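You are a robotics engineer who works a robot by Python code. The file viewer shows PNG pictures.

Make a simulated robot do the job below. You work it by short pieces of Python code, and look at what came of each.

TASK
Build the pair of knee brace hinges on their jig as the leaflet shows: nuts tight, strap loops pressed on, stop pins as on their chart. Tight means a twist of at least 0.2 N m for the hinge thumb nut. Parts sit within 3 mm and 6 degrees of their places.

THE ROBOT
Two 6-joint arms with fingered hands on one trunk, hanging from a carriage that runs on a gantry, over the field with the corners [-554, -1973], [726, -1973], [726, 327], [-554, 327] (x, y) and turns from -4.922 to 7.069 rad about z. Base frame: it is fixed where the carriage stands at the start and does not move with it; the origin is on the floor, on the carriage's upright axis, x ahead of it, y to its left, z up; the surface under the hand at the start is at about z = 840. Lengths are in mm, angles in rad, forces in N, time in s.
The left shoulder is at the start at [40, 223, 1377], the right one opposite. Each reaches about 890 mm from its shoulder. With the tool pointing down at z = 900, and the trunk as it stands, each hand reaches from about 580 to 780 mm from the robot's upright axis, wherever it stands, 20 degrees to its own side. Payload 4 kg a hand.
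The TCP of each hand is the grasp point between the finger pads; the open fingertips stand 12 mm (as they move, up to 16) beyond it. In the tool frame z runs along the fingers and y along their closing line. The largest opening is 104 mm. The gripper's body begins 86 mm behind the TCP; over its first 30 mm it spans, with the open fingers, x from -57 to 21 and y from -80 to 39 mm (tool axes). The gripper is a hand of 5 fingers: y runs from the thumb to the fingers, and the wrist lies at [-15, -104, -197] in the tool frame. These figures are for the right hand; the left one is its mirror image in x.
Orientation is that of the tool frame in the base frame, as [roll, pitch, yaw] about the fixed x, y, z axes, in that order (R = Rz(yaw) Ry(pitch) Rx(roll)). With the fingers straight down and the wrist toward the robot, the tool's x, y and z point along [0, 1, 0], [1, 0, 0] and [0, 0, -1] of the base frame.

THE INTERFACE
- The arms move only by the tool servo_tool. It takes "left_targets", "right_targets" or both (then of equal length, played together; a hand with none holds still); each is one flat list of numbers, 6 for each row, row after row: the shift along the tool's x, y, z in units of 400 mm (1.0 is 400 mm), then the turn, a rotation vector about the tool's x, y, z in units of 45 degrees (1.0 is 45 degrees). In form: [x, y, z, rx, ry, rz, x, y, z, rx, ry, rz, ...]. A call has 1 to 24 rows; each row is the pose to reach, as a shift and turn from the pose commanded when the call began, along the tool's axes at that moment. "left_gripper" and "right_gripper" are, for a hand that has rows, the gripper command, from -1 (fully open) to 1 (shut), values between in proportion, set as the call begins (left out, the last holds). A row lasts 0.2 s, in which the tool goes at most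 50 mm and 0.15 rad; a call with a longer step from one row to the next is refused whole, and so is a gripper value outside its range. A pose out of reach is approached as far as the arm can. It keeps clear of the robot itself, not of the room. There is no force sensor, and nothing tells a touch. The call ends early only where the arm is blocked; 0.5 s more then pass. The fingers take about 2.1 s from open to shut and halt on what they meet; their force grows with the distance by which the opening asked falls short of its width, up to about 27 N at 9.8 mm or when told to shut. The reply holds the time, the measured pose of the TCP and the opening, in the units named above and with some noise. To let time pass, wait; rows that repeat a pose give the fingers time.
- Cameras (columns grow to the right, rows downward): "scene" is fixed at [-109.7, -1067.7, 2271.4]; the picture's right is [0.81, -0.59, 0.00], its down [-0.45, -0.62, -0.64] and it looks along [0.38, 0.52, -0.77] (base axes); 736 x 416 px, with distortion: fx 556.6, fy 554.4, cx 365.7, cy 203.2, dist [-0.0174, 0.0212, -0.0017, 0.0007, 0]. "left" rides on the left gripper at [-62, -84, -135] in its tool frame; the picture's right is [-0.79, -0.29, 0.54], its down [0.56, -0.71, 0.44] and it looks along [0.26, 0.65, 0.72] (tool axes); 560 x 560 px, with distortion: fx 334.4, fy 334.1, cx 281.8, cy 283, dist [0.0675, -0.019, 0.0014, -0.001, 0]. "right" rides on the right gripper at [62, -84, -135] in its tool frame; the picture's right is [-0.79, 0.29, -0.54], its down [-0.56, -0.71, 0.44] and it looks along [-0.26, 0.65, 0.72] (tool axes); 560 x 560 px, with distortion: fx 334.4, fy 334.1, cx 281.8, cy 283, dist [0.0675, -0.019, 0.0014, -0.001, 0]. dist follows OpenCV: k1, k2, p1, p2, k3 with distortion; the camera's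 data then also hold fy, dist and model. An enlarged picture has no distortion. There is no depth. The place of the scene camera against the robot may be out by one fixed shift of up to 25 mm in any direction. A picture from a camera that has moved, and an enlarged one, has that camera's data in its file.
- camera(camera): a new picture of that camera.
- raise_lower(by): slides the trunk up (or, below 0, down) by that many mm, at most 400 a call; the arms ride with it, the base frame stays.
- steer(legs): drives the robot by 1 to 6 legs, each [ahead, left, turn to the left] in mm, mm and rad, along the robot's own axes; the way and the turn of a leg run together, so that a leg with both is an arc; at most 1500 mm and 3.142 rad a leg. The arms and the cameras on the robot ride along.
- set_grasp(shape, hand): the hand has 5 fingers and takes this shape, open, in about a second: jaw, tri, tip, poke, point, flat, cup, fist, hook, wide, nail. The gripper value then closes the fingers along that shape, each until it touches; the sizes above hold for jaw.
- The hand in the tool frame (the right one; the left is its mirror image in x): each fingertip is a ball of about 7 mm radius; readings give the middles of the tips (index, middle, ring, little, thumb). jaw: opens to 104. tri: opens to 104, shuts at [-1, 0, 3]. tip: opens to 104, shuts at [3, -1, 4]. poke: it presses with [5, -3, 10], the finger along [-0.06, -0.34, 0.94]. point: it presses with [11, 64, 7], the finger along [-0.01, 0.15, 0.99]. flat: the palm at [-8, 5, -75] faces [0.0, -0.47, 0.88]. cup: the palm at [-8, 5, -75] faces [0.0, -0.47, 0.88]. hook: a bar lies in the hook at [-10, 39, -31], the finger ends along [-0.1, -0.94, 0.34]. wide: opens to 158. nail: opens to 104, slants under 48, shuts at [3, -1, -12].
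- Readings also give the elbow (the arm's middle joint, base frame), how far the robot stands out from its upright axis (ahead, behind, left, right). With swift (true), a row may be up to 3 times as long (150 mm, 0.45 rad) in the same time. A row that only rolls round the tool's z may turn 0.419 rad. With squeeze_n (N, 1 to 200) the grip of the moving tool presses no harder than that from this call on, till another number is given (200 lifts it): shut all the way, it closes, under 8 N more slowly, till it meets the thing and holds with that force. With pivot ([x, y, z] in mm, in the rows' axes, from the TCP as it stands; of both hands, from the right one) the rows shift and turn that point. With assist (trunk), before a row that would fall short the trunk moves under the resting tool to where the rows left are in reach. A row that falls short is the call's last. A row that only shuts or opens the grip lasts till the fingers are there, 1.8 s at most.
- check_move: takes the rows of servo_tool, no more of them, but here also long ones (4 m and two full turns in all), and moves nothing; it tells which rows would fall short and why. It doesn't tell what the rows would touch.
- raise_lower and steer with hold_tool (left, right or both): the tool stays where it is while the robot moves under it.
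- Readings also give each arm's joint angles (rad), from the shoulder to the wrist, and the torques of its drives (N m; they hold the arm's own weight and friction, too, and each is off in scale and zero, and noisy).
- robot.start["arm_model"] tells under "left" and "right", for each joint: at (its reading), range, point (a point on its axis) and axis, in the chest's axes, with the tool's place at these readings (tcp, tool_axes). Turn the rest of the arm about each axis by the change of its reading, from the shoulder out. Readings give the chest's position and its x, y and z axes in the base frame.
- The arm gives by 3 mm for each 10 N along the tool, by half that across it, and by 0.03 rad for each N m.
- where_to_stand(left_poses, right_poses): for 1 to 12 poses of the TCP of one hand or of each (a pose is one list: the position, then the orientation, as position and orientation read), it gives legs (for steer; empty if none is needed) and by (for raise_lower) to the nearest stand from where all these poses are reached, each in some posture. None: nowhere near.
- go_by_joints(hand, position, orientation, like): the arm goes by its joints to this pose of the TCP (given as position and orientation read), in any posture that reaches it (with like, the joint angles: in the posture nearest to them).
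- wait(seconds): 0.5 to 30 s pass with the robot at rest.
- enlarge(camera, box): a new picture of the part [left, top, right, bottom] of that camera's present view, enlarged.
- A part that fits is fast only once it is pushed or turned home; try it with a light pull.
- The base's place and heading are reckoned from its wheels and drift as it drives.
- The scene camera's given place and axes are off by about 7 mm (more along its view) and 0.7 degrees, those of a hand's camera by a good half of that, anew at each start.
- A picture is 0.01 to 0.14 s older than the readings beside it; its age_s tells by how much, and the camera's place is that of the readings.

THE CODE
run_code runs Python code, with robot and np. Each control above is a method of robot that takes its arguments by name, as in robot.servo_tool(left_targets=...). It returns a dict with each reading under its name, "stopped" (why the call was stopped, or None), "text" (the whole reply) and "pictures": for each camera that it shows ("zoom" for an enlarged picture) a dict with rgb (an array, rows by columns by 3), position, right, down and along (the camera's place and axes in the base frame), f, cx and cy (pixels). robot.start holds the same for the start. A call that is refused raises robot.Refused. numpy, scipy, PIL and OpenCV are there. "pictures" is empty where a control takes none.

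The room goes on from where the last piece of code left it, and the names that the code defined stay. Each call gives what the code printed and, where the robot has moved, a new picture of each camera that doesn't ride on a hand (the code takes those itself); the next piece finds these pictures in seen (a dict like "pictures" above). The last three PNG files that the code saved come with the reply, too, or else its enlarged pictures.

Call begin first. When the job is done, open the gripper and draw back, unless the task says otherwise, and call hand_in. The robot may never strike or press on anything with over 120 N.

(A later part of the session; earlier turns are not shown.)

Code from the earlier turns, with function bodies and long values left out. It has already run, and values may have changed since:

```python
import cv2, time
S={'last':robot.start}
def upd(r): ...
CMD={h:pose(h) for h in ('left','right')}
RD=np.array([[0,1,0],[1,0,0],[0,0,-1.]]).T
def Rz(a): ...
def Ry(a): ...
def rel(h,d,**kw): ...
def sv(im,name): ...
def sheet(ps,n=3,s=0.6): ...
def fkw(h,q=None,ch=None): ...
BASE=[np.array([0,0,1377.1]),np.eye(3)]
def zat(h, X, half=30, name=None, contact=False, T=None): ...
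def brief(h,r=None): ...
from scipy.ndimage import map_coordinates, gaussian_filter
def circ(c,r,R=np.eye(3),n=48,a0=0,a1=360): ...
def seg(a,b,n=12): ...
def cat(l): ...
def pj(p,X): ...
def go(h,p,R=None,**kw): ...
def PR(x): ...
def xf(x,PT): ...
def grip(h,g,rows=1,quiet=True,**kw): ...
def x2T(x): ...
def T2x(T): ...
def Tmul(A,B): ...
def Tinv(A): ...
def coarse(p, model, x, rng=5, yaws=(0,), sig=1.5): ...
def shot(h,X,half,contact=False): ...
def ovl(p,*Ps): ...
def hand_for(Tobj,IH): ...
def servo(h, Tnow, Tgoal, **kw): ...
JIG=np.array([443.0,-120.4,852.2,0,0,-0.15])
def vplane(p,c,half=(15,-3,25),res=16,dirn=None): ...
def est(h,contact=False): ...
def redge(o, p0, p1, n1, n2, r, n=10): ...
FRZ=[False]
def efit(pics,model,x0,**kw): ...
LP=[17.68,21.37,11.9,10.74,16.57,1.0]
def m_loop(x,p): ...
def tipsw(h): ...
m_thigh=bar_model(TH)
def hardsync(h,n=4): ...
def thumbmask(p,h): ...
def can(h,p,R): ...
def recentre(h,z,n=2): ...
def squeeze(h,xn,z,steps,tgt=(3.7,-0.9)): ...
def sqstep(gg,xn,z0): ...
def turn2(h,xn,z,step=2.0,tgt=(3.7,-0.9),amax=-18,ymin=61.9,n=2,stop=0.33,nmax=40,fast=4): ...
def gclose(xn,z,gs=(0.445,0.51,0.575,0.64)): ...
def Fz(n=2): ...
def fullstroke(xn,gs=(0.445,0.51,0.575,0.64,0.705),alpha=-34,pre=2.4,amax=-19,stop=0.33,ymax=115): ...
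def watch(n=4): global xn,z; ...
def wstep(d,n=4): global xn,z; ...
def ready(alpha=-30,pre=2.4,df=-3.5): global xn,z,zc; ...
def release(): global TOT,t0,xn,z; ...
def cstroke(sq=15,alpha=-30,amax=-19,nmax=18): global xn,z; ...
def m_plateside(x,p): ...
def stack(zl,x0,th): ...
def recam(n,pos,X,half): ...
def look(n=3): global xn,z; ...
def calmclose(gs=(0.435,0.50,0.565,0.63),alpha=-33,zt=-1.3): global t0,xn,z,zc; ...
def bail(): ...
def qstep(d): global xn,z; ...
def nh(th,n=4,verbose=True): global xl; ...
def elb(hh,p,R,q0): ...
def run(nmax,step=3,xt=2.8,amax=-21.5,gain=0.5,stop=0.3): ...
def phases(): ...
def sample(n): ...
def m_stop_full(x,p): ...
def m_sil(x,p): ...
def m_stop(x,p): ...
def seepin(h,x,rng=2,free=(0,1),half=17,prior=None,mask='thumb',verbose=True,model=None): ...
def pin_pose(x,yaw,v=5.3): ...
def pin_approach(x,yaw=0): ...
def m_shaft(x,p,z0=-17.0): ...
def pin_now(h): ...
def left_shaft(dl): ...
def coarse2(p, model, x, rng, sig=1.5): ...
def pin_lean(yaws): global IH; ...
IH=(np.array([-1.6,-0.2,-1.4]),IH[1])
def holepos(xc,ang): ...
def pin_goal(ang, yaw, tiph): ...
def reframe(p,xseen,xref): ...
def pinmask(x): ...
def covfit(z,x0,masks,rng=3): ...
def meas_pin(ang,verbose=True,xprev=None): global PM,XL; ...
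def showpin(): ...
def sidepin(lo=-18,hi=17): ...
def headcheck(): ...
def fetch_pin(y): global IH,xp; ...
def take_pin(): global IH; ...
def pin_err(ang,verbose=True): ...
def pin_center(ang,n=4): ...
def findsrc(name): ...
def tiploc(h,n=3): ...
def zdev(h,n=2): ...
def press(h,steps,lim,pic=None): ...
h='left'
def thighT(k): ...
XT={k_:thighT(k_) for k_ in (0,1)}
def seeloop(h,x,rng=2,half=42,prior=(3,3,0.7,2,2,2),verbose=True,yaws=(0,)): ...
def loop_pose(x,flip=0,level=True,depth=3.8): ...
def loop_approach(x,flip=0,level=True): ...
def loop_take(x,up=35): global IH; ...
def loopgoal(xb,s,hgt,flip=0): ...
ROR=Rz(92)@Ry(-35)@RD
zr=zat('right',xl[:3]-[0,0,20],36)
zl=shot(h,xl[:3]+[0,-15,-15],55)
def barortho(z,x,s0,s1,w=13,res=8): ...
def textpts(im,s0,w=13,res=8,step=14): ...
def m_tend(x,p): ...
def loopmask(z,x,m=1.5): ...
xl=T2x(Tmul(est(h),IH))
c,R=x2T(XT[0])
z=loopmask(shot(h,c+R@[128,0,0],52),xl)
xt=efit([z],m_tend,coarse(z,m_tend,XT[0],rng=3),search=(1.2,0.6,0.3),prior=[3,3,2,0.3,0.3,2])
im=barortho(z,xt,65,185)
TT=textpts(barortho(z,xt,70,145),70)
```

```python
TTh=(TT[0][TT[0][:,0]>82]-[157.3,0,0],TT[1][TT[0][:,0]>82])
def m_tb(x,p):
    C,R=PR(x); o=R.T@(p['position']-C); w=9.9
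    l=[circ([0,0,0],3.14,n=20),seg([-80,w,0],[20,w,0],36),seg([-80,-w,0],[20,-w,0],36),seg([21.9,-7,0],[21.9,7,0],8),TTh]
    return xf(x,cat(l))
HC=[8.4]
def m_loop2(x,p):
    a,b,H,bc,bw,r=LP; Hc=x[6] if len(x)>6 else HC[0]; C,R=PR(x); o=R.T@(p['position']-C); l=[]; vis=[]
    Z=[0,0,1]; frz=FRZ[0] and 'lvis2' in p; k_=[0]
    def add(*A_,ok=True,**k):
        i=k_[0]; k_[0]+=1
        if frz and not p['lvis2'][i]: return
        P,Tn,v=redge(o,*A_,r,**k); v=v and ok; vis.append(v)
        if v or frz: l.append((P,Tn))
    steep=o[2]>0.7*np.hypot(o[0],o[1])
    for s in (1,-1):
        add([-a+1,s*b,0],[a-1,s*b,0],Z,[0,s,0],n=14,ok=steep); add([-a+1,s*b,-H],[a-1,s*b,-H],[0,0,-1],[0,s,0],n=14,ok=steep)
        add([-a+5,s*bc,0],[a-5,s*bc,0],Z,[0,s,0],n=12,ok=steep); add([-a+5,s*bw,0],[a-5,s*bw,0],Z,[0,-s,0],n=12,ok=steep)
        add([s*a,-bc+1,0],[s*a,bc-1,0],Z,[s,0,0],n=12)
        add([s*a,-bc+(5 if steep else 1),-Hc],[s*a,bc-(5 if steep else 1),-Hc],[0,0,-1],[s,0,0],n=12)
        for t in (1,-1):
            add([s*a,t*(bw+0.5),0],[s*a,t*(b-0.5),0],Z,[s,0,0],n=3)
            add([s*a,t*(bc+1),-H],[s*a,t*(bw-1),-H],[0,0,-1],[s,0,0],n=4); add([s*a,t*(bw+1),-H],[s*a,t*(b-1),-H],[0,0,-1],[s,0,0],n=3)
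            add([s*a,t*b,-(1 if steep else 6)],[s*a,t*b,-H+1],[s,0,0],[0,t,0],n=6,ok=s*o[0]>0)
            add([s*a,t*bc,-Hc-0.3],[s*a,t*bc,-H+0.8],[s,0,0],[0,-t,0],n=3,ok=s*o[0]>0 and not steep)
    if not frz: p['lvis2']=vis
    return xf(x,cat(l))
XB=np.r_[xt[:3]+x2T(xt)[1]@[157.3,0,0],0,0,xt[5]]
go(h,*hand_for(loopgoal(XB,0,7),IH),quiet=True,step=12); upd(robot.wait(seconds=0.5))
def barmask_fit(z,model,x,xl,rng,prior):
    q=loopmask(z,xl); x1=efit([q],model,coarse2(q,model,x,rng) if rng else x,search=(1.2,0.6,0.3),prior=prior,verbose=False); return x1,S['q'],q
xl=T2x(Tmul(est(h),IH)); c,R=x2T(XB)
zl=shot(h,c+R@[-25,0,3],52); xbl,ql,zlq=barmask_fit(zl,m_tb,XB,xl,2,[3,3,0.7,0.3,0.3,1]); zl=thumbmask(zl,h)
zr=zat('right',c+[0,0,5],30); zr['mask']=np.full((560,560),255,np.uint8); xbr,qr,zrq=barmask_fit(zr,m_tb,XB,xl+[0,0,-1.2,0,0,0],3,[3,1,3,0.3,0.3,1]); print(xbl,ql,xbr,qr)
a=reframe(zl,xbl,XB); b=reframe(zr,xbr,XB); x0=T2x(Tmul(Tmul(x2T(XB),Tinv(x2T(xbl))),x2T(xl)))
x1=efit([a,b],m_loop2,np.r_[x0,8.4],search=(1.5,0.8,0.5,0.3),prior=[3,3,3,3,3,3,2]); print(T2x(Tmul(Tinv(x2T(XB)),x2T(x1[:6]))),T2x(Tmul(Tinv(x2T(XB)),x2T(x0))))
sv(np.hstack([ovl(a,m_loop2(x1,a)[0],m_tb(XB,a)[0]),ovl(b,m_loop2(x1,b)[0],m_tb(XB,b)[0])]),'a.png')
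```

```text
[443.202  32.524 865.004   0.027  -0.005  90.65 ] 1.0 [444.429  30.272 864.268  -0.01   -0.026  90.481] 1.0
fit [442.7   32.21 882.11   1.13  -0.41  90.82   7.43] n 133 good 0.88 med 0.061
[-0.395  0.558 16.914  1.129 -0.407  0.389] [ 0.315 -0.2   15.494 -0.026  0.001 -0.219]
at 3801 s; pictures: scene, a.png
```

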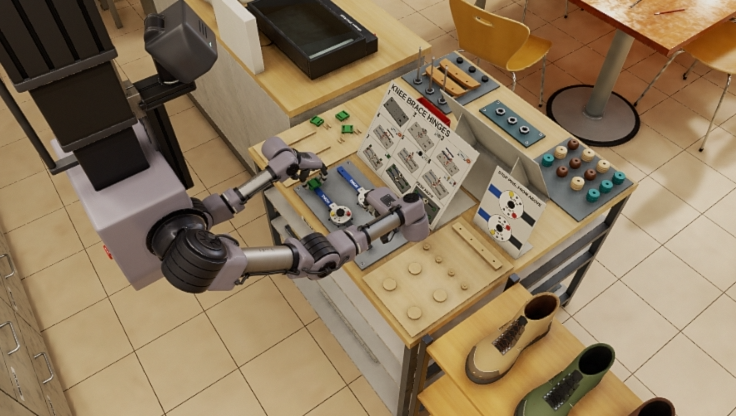

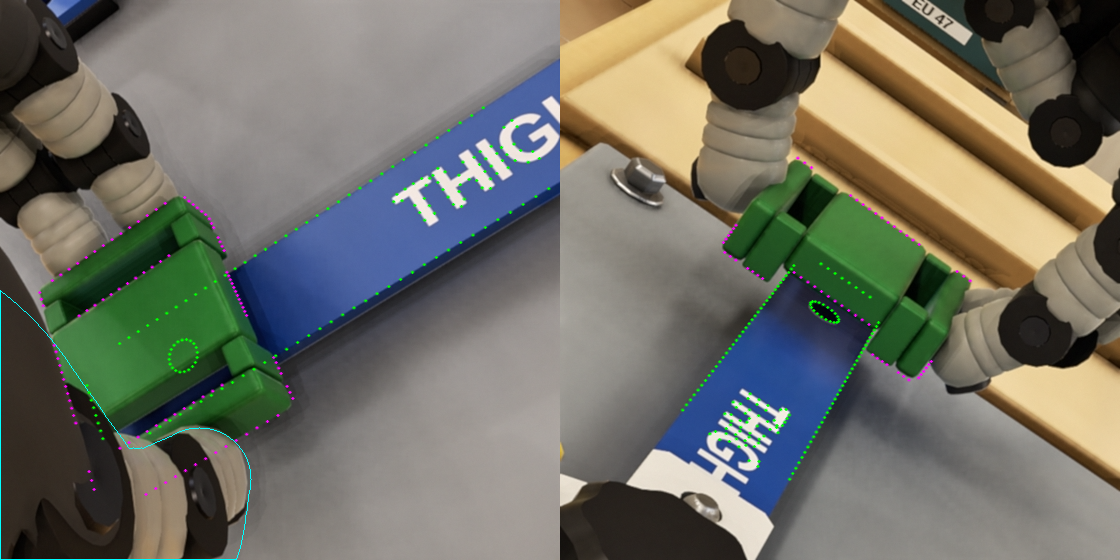

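```python
def endview(lo=-10,hi=20,s=-17.7):
    c,R=x2T(XB); z=reframe(zat('right',XBR[:3]+R@[s,0,(lo+hi)/2],27),XBR,XB); return vplane(z,c+R@[s,0,0],half=(28,lo,hi),res=14)
XBR=xbr; e0=endview()
HC[0]=7.45
def meas_loop(mb,verbose=True,side=True):
    global IH,XBR,LM
    xl=T2x(Tmul(est(h),IH)); c,R=x2T(XB)
    zl=shot(h,c+R@[-25,0,3],52); xbl,ql,zlq=barmask_fit(zl,mb,XB,xl,2,[3,3,0.7,0.3,0.3,1]); zl=thumbmask(zl,h)
    a=reframe(zl,xbl,XB); x0=T2x(Tmul(Tmul(x2T(XB),Tinv(x2T(xbl))),x2T(xl))); P=[a]; qr=0
    if side:
        xm=T2x(Tmul(Tmul(x2T(XBR),Tinv(x2T(XB))),x2T(x0)))
        zr=zat('right',XBR[:3]+[0,0,3],30); zr['mask']=np.full((560,560),255,np.uint8); XBR,qr,zrq=barmask_fit(zr,mb,XBR,xm,2,[3,1,3,0.3,0.3,1]); P.append(reframe(zr,XBR,XB))
    x1=efit(P,m_loop2,x0,search=(1.2,0.8,0.5,0.3),prior=[3,3,3,3,3,3] if side else [2,2,0.5,1,1,2],verbose=False); q=S['q']
    r=T2x(Tmul(Tinv(x2T(XB)),x2T(x1))); r0=T2x(Tmul(Tinv(x2T(XB)),x2T(x0)))
    LM=dict(x=x1,x0=x0,xbl=xbl,P=P,T=zl['T'],ov=np.hstack([ovl(p,m_loop2(x1,p)[0],mb(XB,p)[0]) for p in P]))
    LM['IH']=Tmul(Tinv(zl['T']),Tmul(Tmul(x2T(xbl),Tinv(x2T(XB))),x2T(x1)))
    if verbose: print('loop-in-bar',r.round(2),'prior',r0.round(2),'q',round(q,2),round(ql,2),round(qr,2),'IH',LM['IH'][0].round(2))
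    return r
r=meas_loop(m_tb); IH=LM['IH']
servo(h,x2T(LM['x']),(XB[:3]+[0,0,13.2],Rz(XB[5])),quiet=True,step=3); upd(robot.wait(seconds=0.7))
r=meas_loop(m_tb); sv(np.vstack([e0,endview()]),'b.png'); sv(LM['ov'],'a.png')
```

```text
loop-in-bar [-0.38  0.55 16.89  1.11 -0.38  0.38] prior [ 0.31 -0.2  15.5  -0.03  0.   -0.22] q 0.87 1.0 1.0 IH [ 0.25 -0.7  -1.25]
loop-in-bar [ 0.31  0.37 13.69  0.19 -0.13 -0.19] prior [ 0.38  0.27 13.53  0.01 -0.02 -0.21] q 0.86 1.0 1.0 IH [ 0.18 -0.8  -1.41]
at 3803 s; pictures: scene, b.png, a.png
```

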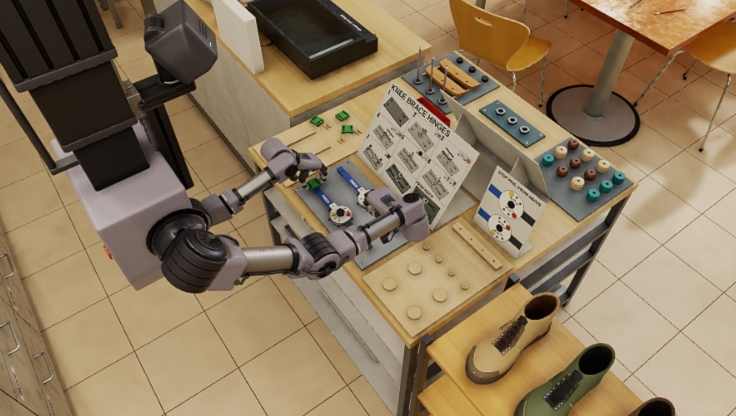

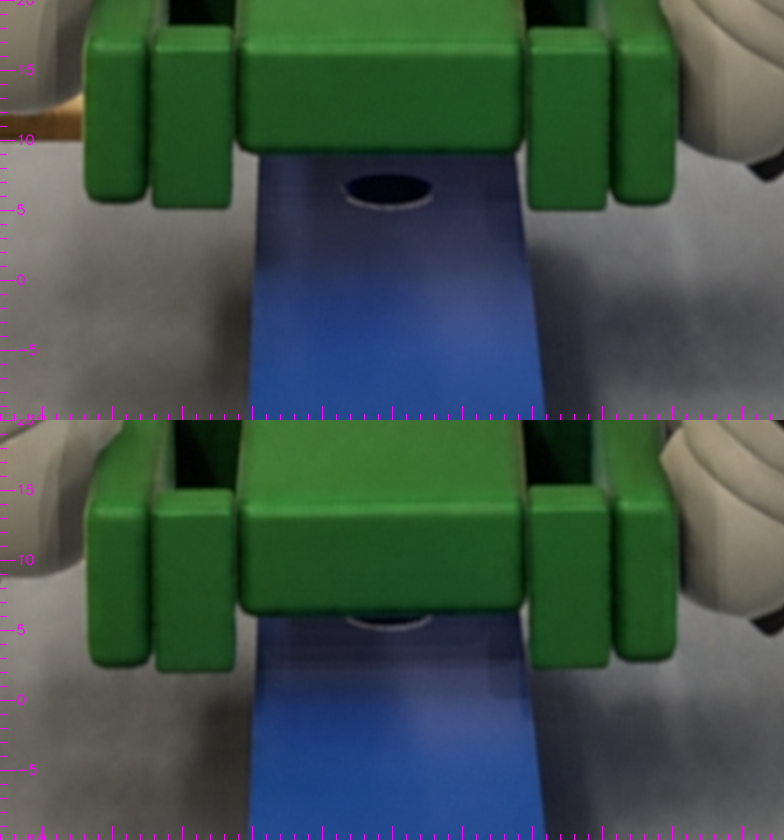

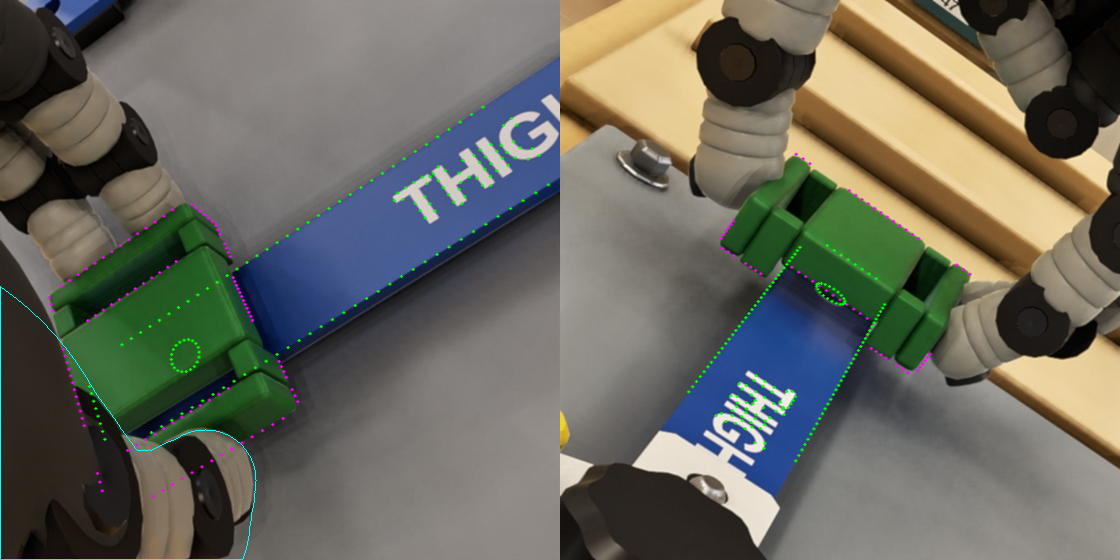

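```python
rel(h,[0.3,-0.25,0],quiet=True); ims=[]
for dz in (-2,-1.5,-1.2):
    rel(h,[0,0,dz],quiet=True,step=1); upd(robot.wait(seconds=0.6)); brief(h); r=meas_loop(m_tb); ims.append(endview(-8,16))
    if np.abs(r[3:5]).max()>2.5: break
sv(np.vstack(ims),'b.png'); sv(LM['ov'],'a.png')
```

```text
left t 3804.5 cmd [444.1  31.8 875.1] fk-cmd [-0.3  1.3 -1.4] [ 0.2  0.2 -0.2] w 38.7  
loop-in-bar [ 0.03 -0.   11.75  0.08 -0.06 -0.27] prior [ 0.07 -0.05 11.64  0.03 -0.02 -0.21] q 0.86 1.0 1.0 IH [ 0.21 -0.75 -1.36]
left t 3805.8 cmd [444.1  31.8 873.6] fk-cmd [-0.   1.  -0.6] [ 0.1  0.1 -0.1] w 38.7  
loop-in-bar [ 0.01 -0.15 10.23  0.35 -0.12 -0.07] prior [ 0.08 -0.22 10.03  0.01 -0.01 -0.23] q 0.87 1.0 1.0 IH [ 0.17 -0.78 -1.45]
left t 3806.9 cmd [444.1  31.8 872.4] fk-cmd [-0.1  1.9 -0.8] [ 0.2  0.2 -0.1] w 38.7  
loop-in-bar [-0.12 -0.03  9.15 -0.1  -0.07  0.24] prior [ 0.09 -0.2   8.95  0.02 -0.03 -0.2 ] q 0.87 1.0 1.0 IH [ 0.02 -0.87 -1.45]
at 3807 s; pictures: scene, b.png, a.png
```

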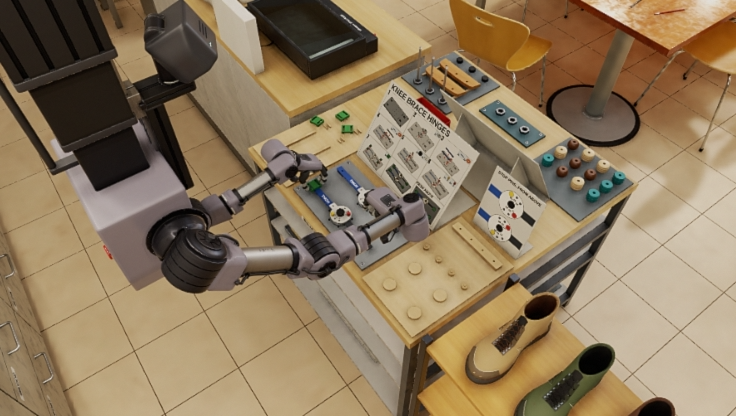

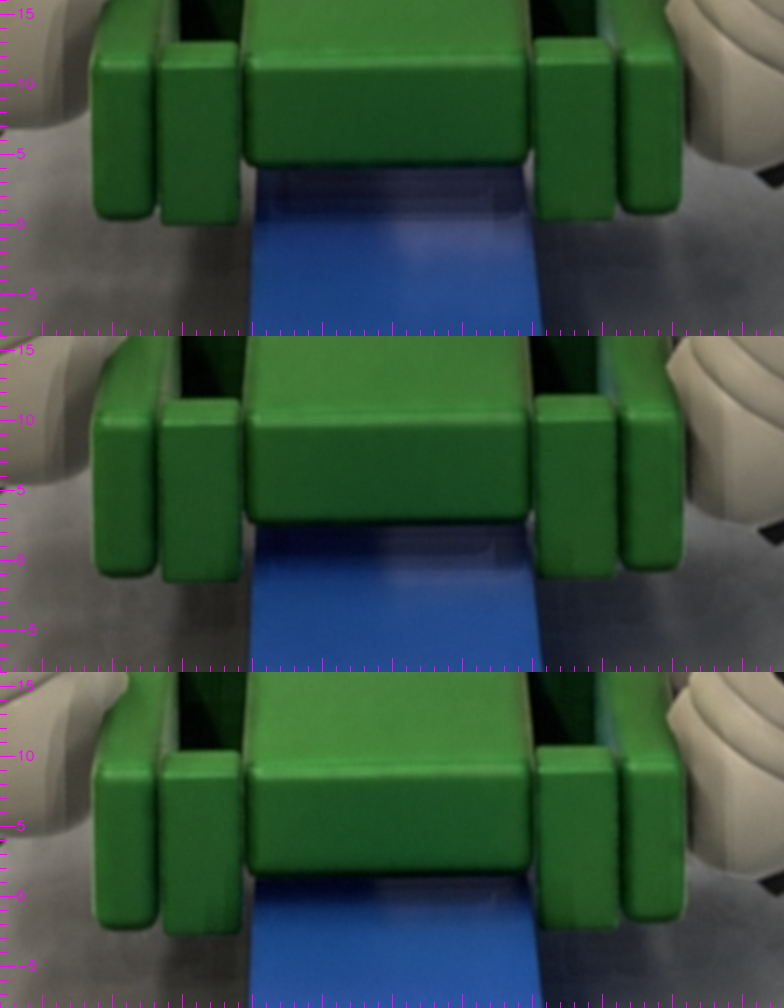

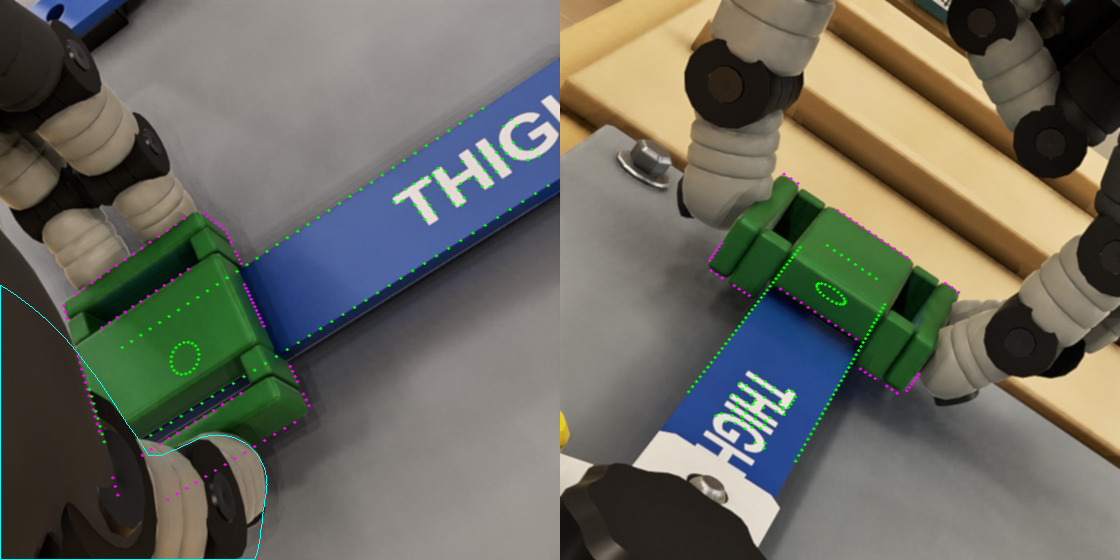

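```python
ims=[]
for dz in (-1,-1,-1):
    rel(h,[0,0,dz],quiet=True,step=1); upd(robot.wait(seconds=0.6)); brief(h); r1=meas_loop(m_tb); ims.append(endview(-8,16))
    if np.abs(r1[3:5]).max()>2.5 or r[2]-r1[2]<0.3: break
    r=r1
sv(np.vstack(ims),'b.png'); sv(LM['ov'],'a.png')
```

```text
left t 3808.2 cmd [444.1  31.8 871.4] fk-cmd [0.6 1.8 0.2] [ 0.2  0.  -0.1] w 32.4  
loop-in-bar [ 0.02 -0.17  8.41  0.63 -0.45  0.83] prior [ 0.18 -0.07  8.44 -0.01 -0.03 -0.05] q 0.84 1.0 1.0 IH [ 0.09 -0.6  -1.22]
left t 3809.0 cmd [444.1  31.8 870.4] fk-cmd [0.4 1.7 0.5] [ 0.2  0.1 -0.1] w 32.4  
loop-in-bar [ 0.04 -0.17  8.42  0.64 -0.47  0.83] prior [ 0.16 -0.21  8.32  0.01 -0.03 -0.05] q 0.84 1.0 1.0 IH [ 0.12 -0.74 -1.35]
at 3809 s; pictures: scene, b.png, a.png
```

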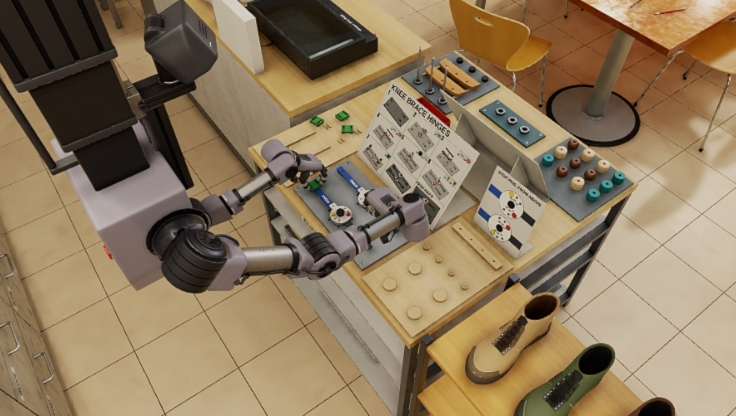

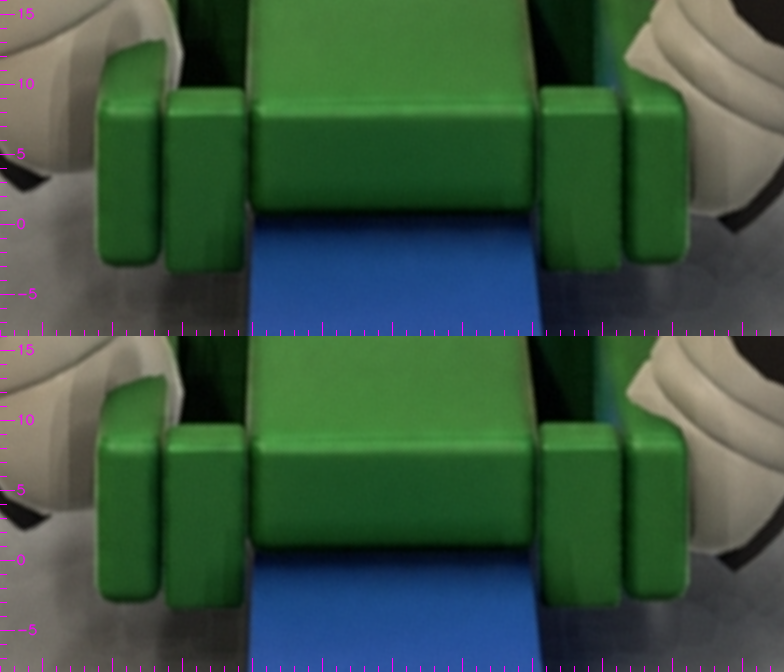

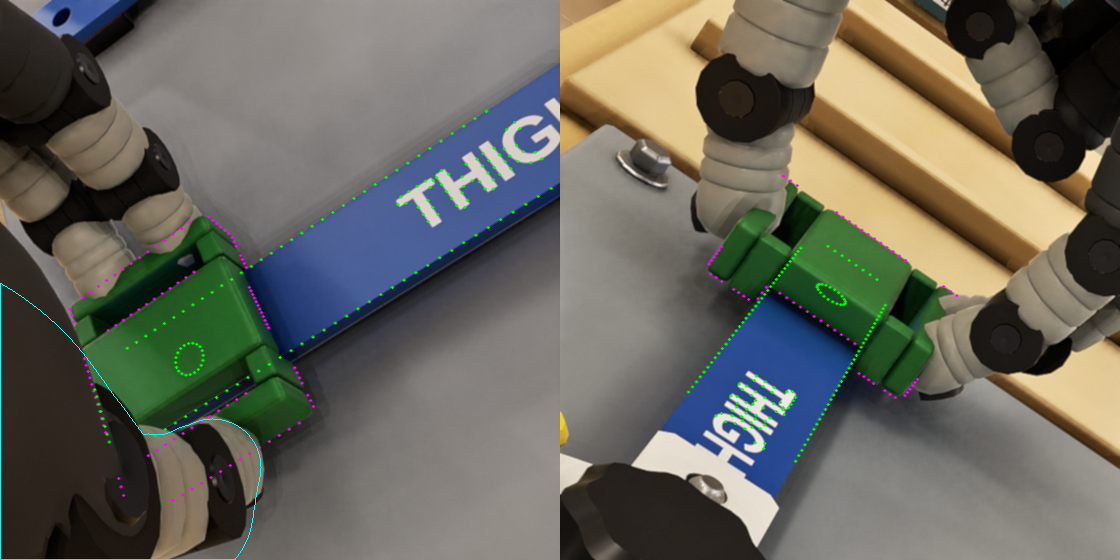

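```python
grip(h,0.0,squeeze_n=200); e1=endview(-8,16); brief(h)
rel(h,[0,0,45],step=6,quiet=True); e2=endview(-8,16)
upd(robot.set_grasp(shape='poke',hand=h)); grip(h,1.0,squeeze_n=200); BL=tiploc(h); print(BL)
def seated(mb,x0=None,side=True,verbose=True,half=52,off=-25):
    global XBR,LM
    x0=np.r_[XB[:3]+[0,0,8.2],0,0,XB[5]] if x0 is None else x0; c,R=x2T(XB)
    zl=shot(h,c+R@[off,0,3],half); xbl,ql,zlq=barmask_fit(zl,mb,XB,x0,2.5,[3,3,0.7,0.3,0.3,1])
    P=[reframe(zl,xbl,XB)]; qr=0
    if side:
        xm=T2x(Tmul(Tmul(x2T(XBR),Tinv(x2T(XB))),x2T(x0)))
        zr=zat('right',XBR[:3]+[0,0,3],30); zr['mask']=np.full((560,560),255,np.uint8); XBR,qr,zrq=barmask_fit(zr,mb,XBR,xm,2,[3,1,3,0.3,0.3,1]); P.append(reframe(zr,XBR,XB))
    x1=efit(P,m_loop2,x0,search=(1.2,0.8,0.5,0.3),prior=[3,3,3,3,3,3] if side else [0.3,0.3,3,1,1,2],verbose=False); q=S['q']
    r=T2x(Tmul(Tinv(x2T(XB)),x2T(x1))); LM=dict(x=x1,xbl=xbl,P=P,ov=np.hstack([ovl(p,m_loop2(x1,p)[0],mb(XB,p)[0]) for p in P]))
    if verbose: print('loop-in-bar',r.round(2),'q',round(q,2),round(ql,2),round(qr,2),'bar',xbl.round(1))
    return r
r=seated(m_tb); sv(np.vstack([e1,e2]),'b.png'); sv(LM['ov'],'a.png')
```

```text
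left t 3811.0 cmd [444.1  31.8 870.4] fk-cmd [ 0.2  2.1 -1. ] [ 0.2  0.2 -0.2] w 52.2  
[-5.3 -0.7  2.5]
loop-in-bar [ 0.08 -0.23  8.39  0.61 -0.5   0.54] q 0.88 1.0 1.0 bar [443.9  32.1 865.5   0.   -0.   90.7]
at 3817 s; pictures: scene, b.png, a.png
```

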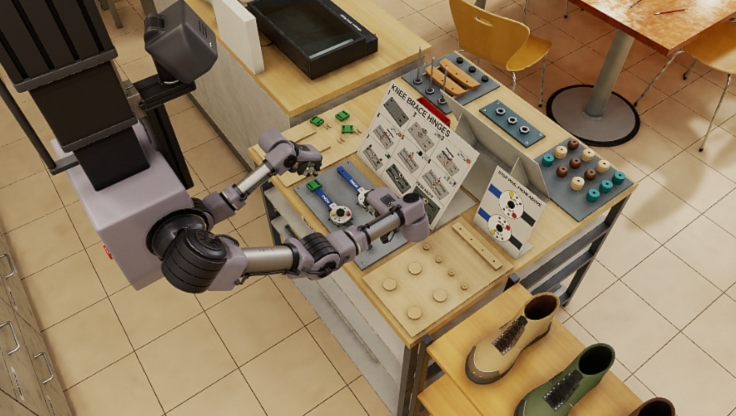

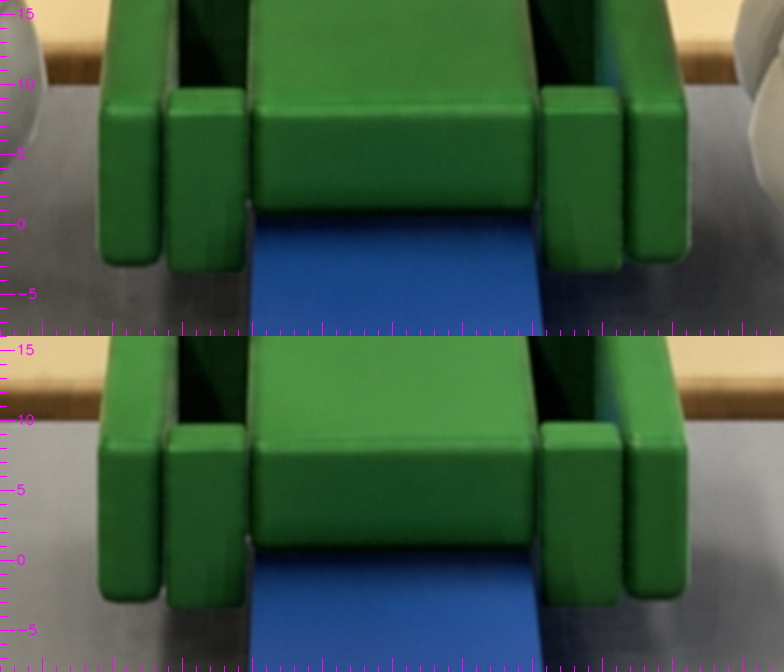

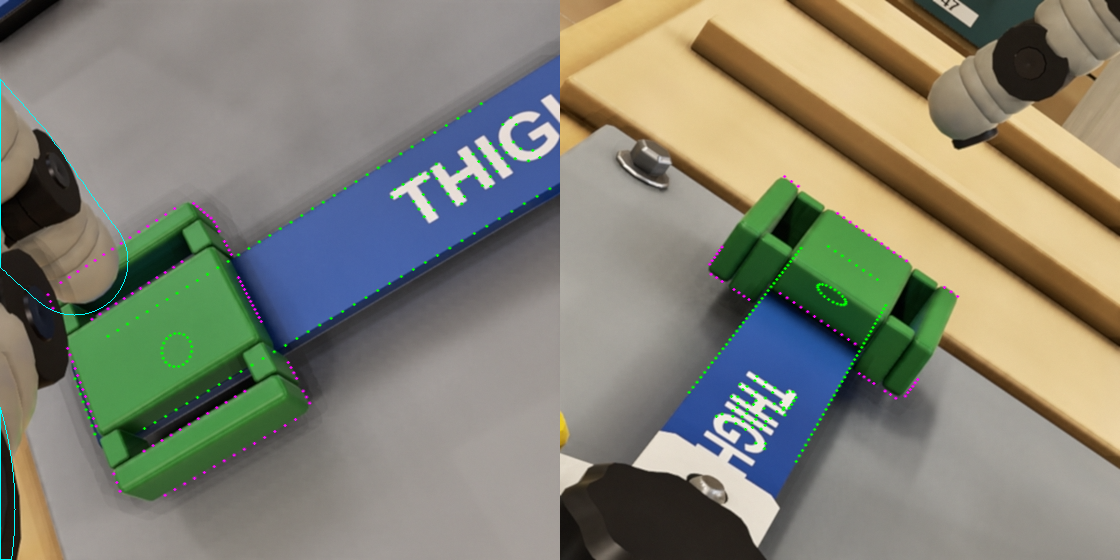

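```python
def over_loop(gapz=3,ny=3.0):
    R=RD; c=LM['xbl'][:3]+[0,0,8.4+7.5+gapz]
    go(h,c-R@(BL+[0,ny,0]),R,quiet=True,step=10); upd(robot.wait(seconds=0.5))
over_loop()
def picm():
    xm=T2x(Tmul(Tmul(x2T(XBR),Tinv(x2T(XB))),x2T(LM['x'])))
    zr=zat('right',XBR[:3]+[0,0,3],30); b=reframe(zr,XBR,XB); x1=efit([b],m_loop2,LM['x'],free=[0,2,3],search=(1,0.6,0.3),verbose=False); print('   loop z',(x1[2]-XB[2]).round(2),'dx',(x1[0]-XB[0]).round(2),'roll',x1[3].round(1))
    return endview(-6,20)
i0=picm()
tot,ims=press(h,[4,2,2,2,1.5],6.5,picm)
sv(sheet([i0]+ims,2,1),'a.png')
```

```text
loop z 8.37 dx 0.21 roll 0.2
down 4 give -0.28 tip [-4.8, -2.4, 2.1]
   loop z 8.37 dx 0.18 roll 0.2
down 6 give 0.82 tip [-4.5, -1.1, 3.0]
   loop z 8.26 dx -0.01 roll 0.2
down 8 give 4.1 tip [-5.4, -0.3, 2.0]
   loop z 8.23 dx -0.21 roll 0.3
down 10 give 4.39 tip [-4.6, -3.1, 2.0]
   loop z 8.09 dx -0.44 roll 0.2
down 11.5 give 6.46 tip [-4.6, -3.1, 2.0]
   loop z 8.16 dx -0.78 roll 0.3
at 3830 s; pictures: scene, a.png
```

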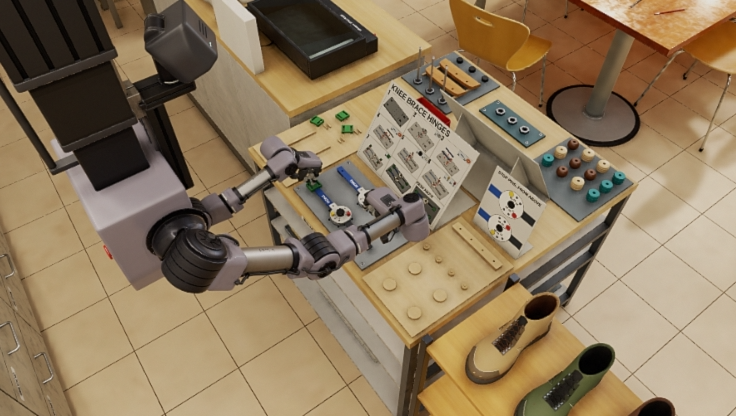

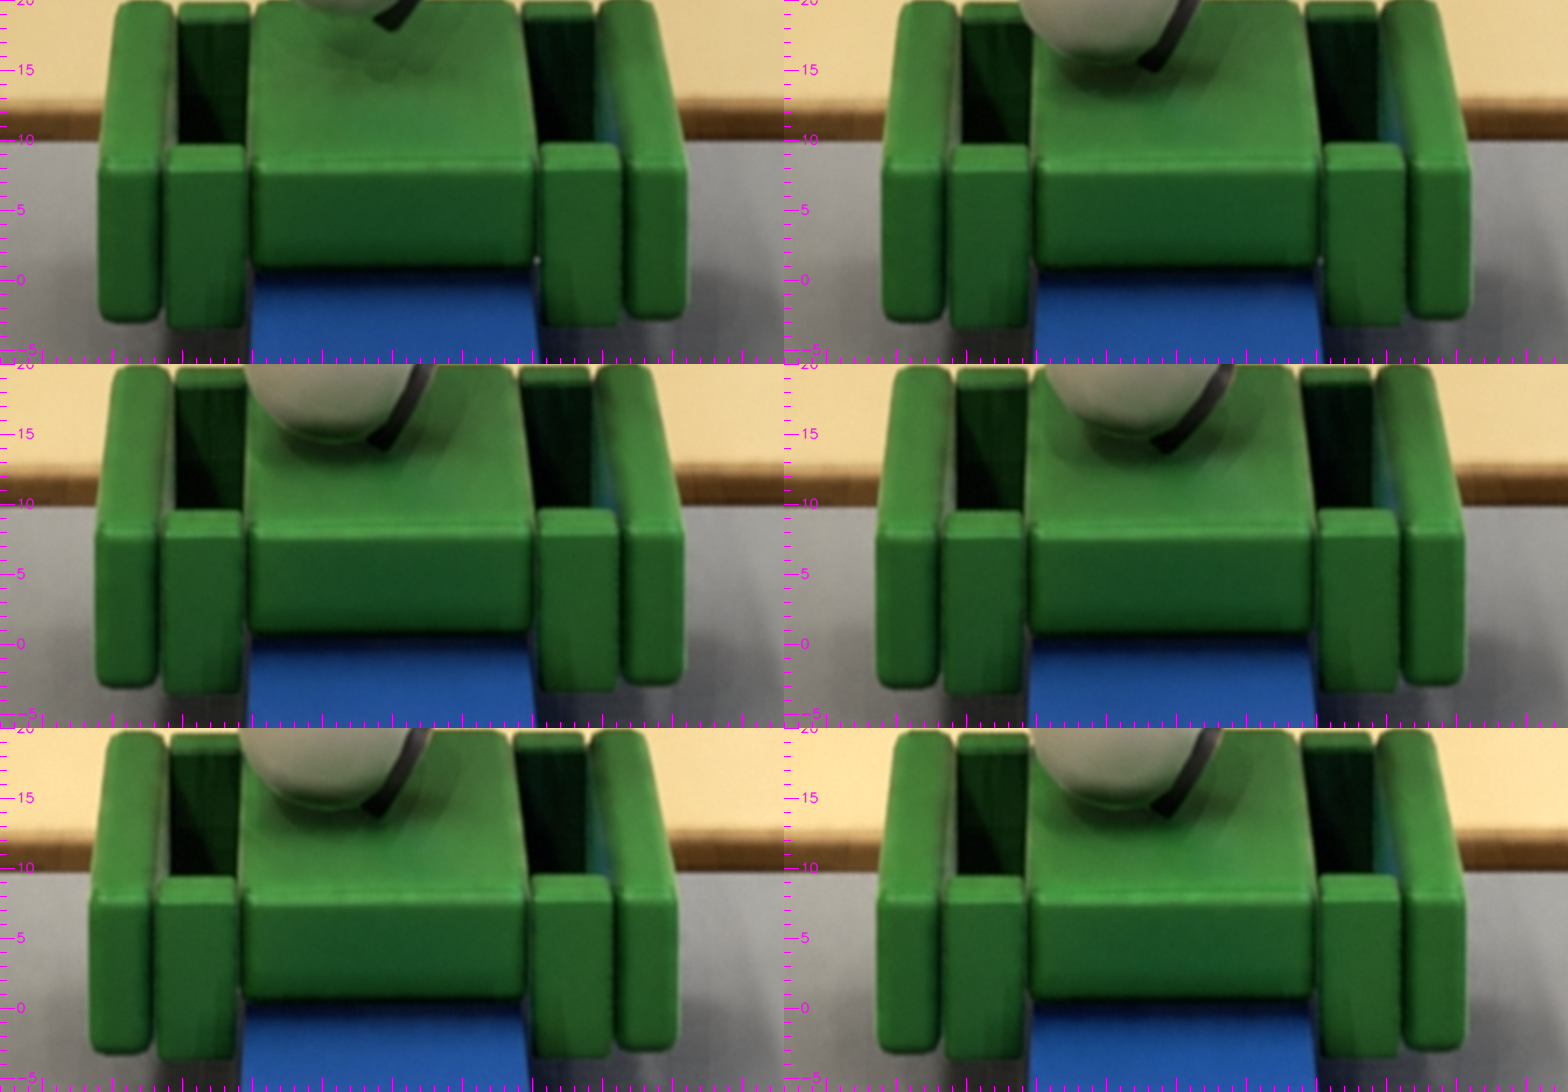

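```python
def gapnow(mb=None):
    global XBR
    mb=mb or m_tb
    xm=T2x(Tmul(Tmul(x2T(XBR),Tinv(x2T(XB))),x2T(LM['x'])))
    zr=zat('right',XBR[:3]+[0,0,3],30); zr['mask']=np.full((560,560),255,np.uint8); xb,qr,zrq=barmask_fit(zr,mb,XBR,xm,1.5,[3,0.02,3,0.1,0.1,1])
    b=reframe(zr,xb,XB); x1=efit([b],m_loop2,LM['x'],free=[0,2,3],search=(1,0.6,0.3),verbose=False)
    print('   loop over bar',(x1[2]-XB[2]).round(2),'dx',(x1[0]-XB[0]).round(2),'roll',x1[3].round(1),'bar moved',(xb-XBR)[[0,2,5]].round(2),round(qr,2),round(S['q'],2))
    c,R=x2T(XB); return vplane(b,c+R@[-17.7,0,0],half=(28,-6,20),res=14)
ims=[gapnow()]; z0=zdev(h)-6.4
for i in range(3):
    rel(h,[0.45,0,-2],step=1.5,quiet=True); tot+=2; d=zdev(h)-z0; print('down',tot,'give',round(d,2),S['last'][h+'_fingertips'][0],(fkw(h)[0]-CMD[h][0]).round(1)); ims.append(gapnow())
sv(sheet(ims,2,1),'a.png')
```

```text
loop over bar 8.37 dx 0.2 roll 0.2 bar moved [-0.35 -0.21 -0.02] 1.0 0.68
down 13.5 give 8.54 [-5.3, -1.5, 1.9] [2.1 1.7 8.7]
   loop over bar 8.37 dx 0.22 roll 0.5 bar moved [-0.2  -0.22 -0.06] 1.0 0.66
down 15.5 give 9.72 [-5.1, -1.7, 2.6] [ 1.6  1.3 10.6]
   loop over bar 8.36 dx 0.23 roll 0.4 bar moved [ 0.51 -0.1  -0.14] 1.0 0.7
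down 17.5 give 11.5 [-5.4, -1.6, 2.1] [ 2.2  0.6 11.7]
   loop over bar 8.35 dx 0.24 roll 0.5 bar moved [ 1.02 -0.06 -0.34] 1.0 0.62
at 3836 s; pictures: scene, a.png
```

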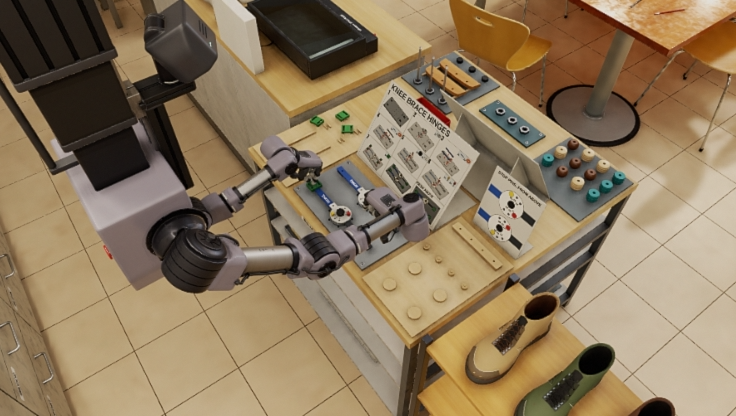

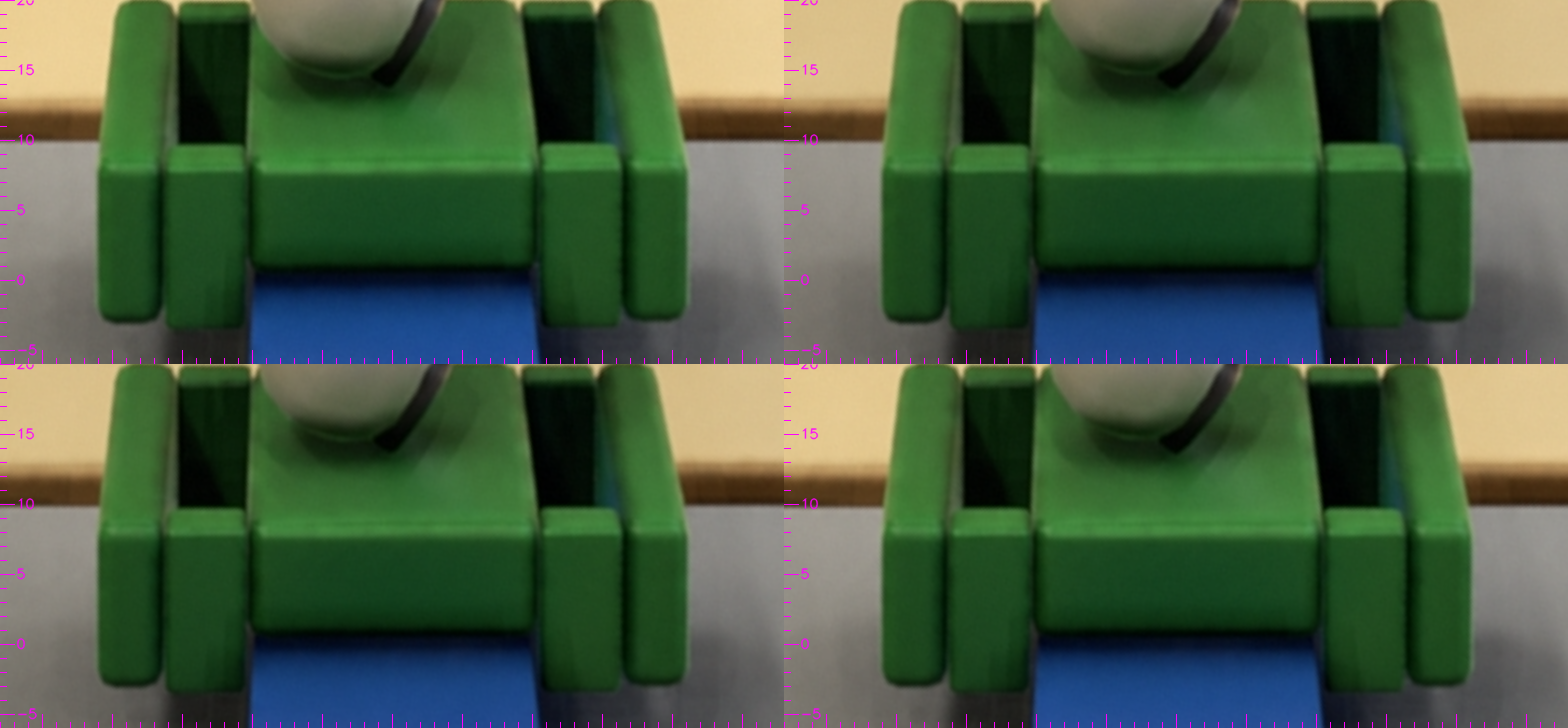

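```python
rel(h,[-1.3,0,8],step=2,quiet=True); rel(h,[0,0,45],step=6,quiet=True)
r=seated(m_tb)
upd(robot.set_grasp(shape='tri',hand=h)); grip(h,-0.05,squeeze_n=200)
xw=T2x(Tmul(Tmul(x2T(LM['xbl']),Tinv(x2T(XB))),x2T(LM['x']))); print(xw)
p,R=loop_pose(xw,depth=3.5); go(h,p+[0,0,14],R,quiet=True); go(h,p,R,quiet=True,step=4); upd(robot.wait(seconds=0.5))
r=seated(m_tb); xw=T2x(Tmul(Tmul(x2T(LM['xbl']),Tinv(x2T(XB))),x2T(LM['x']))); c,Rl=x2T(xw); print(((tipsw(h)-c)@Rl).round(1))
sv(LM['ov'],'a.png')
```

```text
loop-in-bar [-0.11  0.48  9.26  0.65 -0.34  0.71] q 0.72 1.0 0.76 bar [448.9  33.3 865.    0.   -0.   88.6]
[448.425  33.188 874.259   0.659  -0.344  89.272]
loop-in-bar [ 0.03 -0.21  8.36  1.05 -0.41  1.01] q 0.83 1.0 1.0 bar [448.8  33.2 864.7   0.   -0.   88.7]
[[-10.5 -34.9  -2.3]
 [  8.9 -35.1  -2.4]
 [ -0.5  35.7  -1.8]]
at 3844 s; pictures: scene, a.png
```

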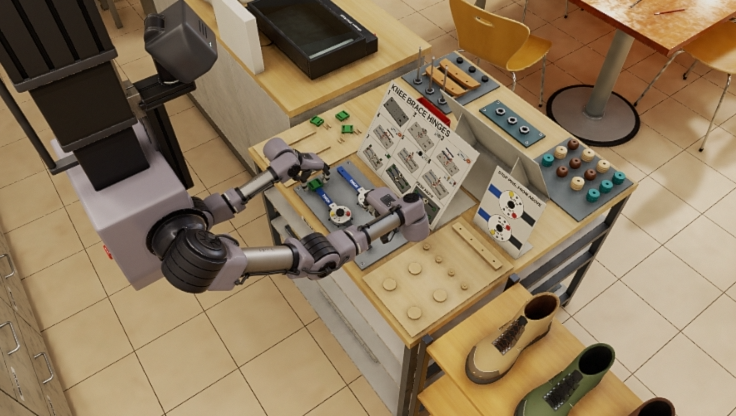

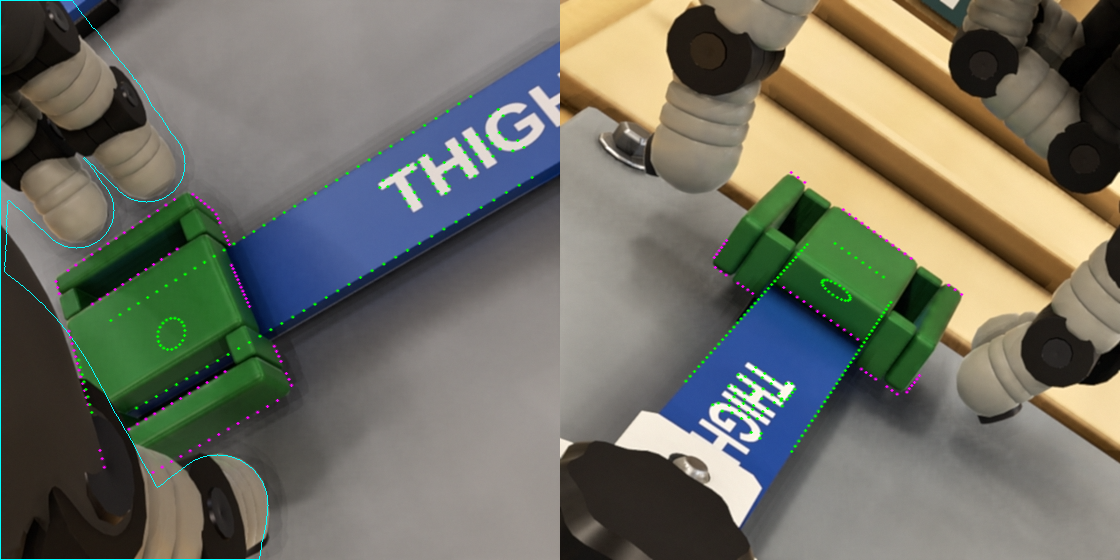

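```python
print(JIG)
XB=np.r_[LM['xbl'][:3],0,0,LM['xbl'][5]]; LM['x']=T2x(Tmul(x2T(XB),x2T(r)))
p,R=loop_pose(np.r_[XB[:3]+[0,0,8.4],0,0,XB[5]+0.5],depth=3.5); go(h,p,R,quiet=True,step=3)
ims=[gapnow()]; e0=endview(-10,20)
grip(h,0.1,squeeze_n=200); grip(h,1.0,squeeze_n=6,quiet=False); ims.append(gapnow()); e1=endview(-10,20)
rel(h,[0,0,3],step=1,quiet=True); upd(robot.wait(seconds=0.7)); brief(h); e2=endview(-10,20)
sv(np.vstack([e0,e1,e2]),'a.png')
```

```text
[ 445.571 -121.376  854.781    0.       0.      -0.15 ]
   loop over bar 8.36 dx 0.15 roll 0.3 bar moved [ 0.02  0.05 -0.  ] 1.0 0.75
grip 1.0 w 39.2 [[-7.9, 26.7, 4.0], [9.4, 27.9, 3.7], [27.1, -7.1, -63.5], [42.0, -9.0, -69.0], [0.0, -26.5, 3.1]]
   loop over bar 8.36 dx 0.13 roll 0.2 bar moved [-0.57  0.04  0.15] 1.0 0.75
left t 3849.7 cmd [449.2  32.2 876.1] fk-cmd [-0.7  2.  -0.8] [ 0.2  0.2 -0. ] w 39.0
at 3850 s; pictures: scene, a.png
```

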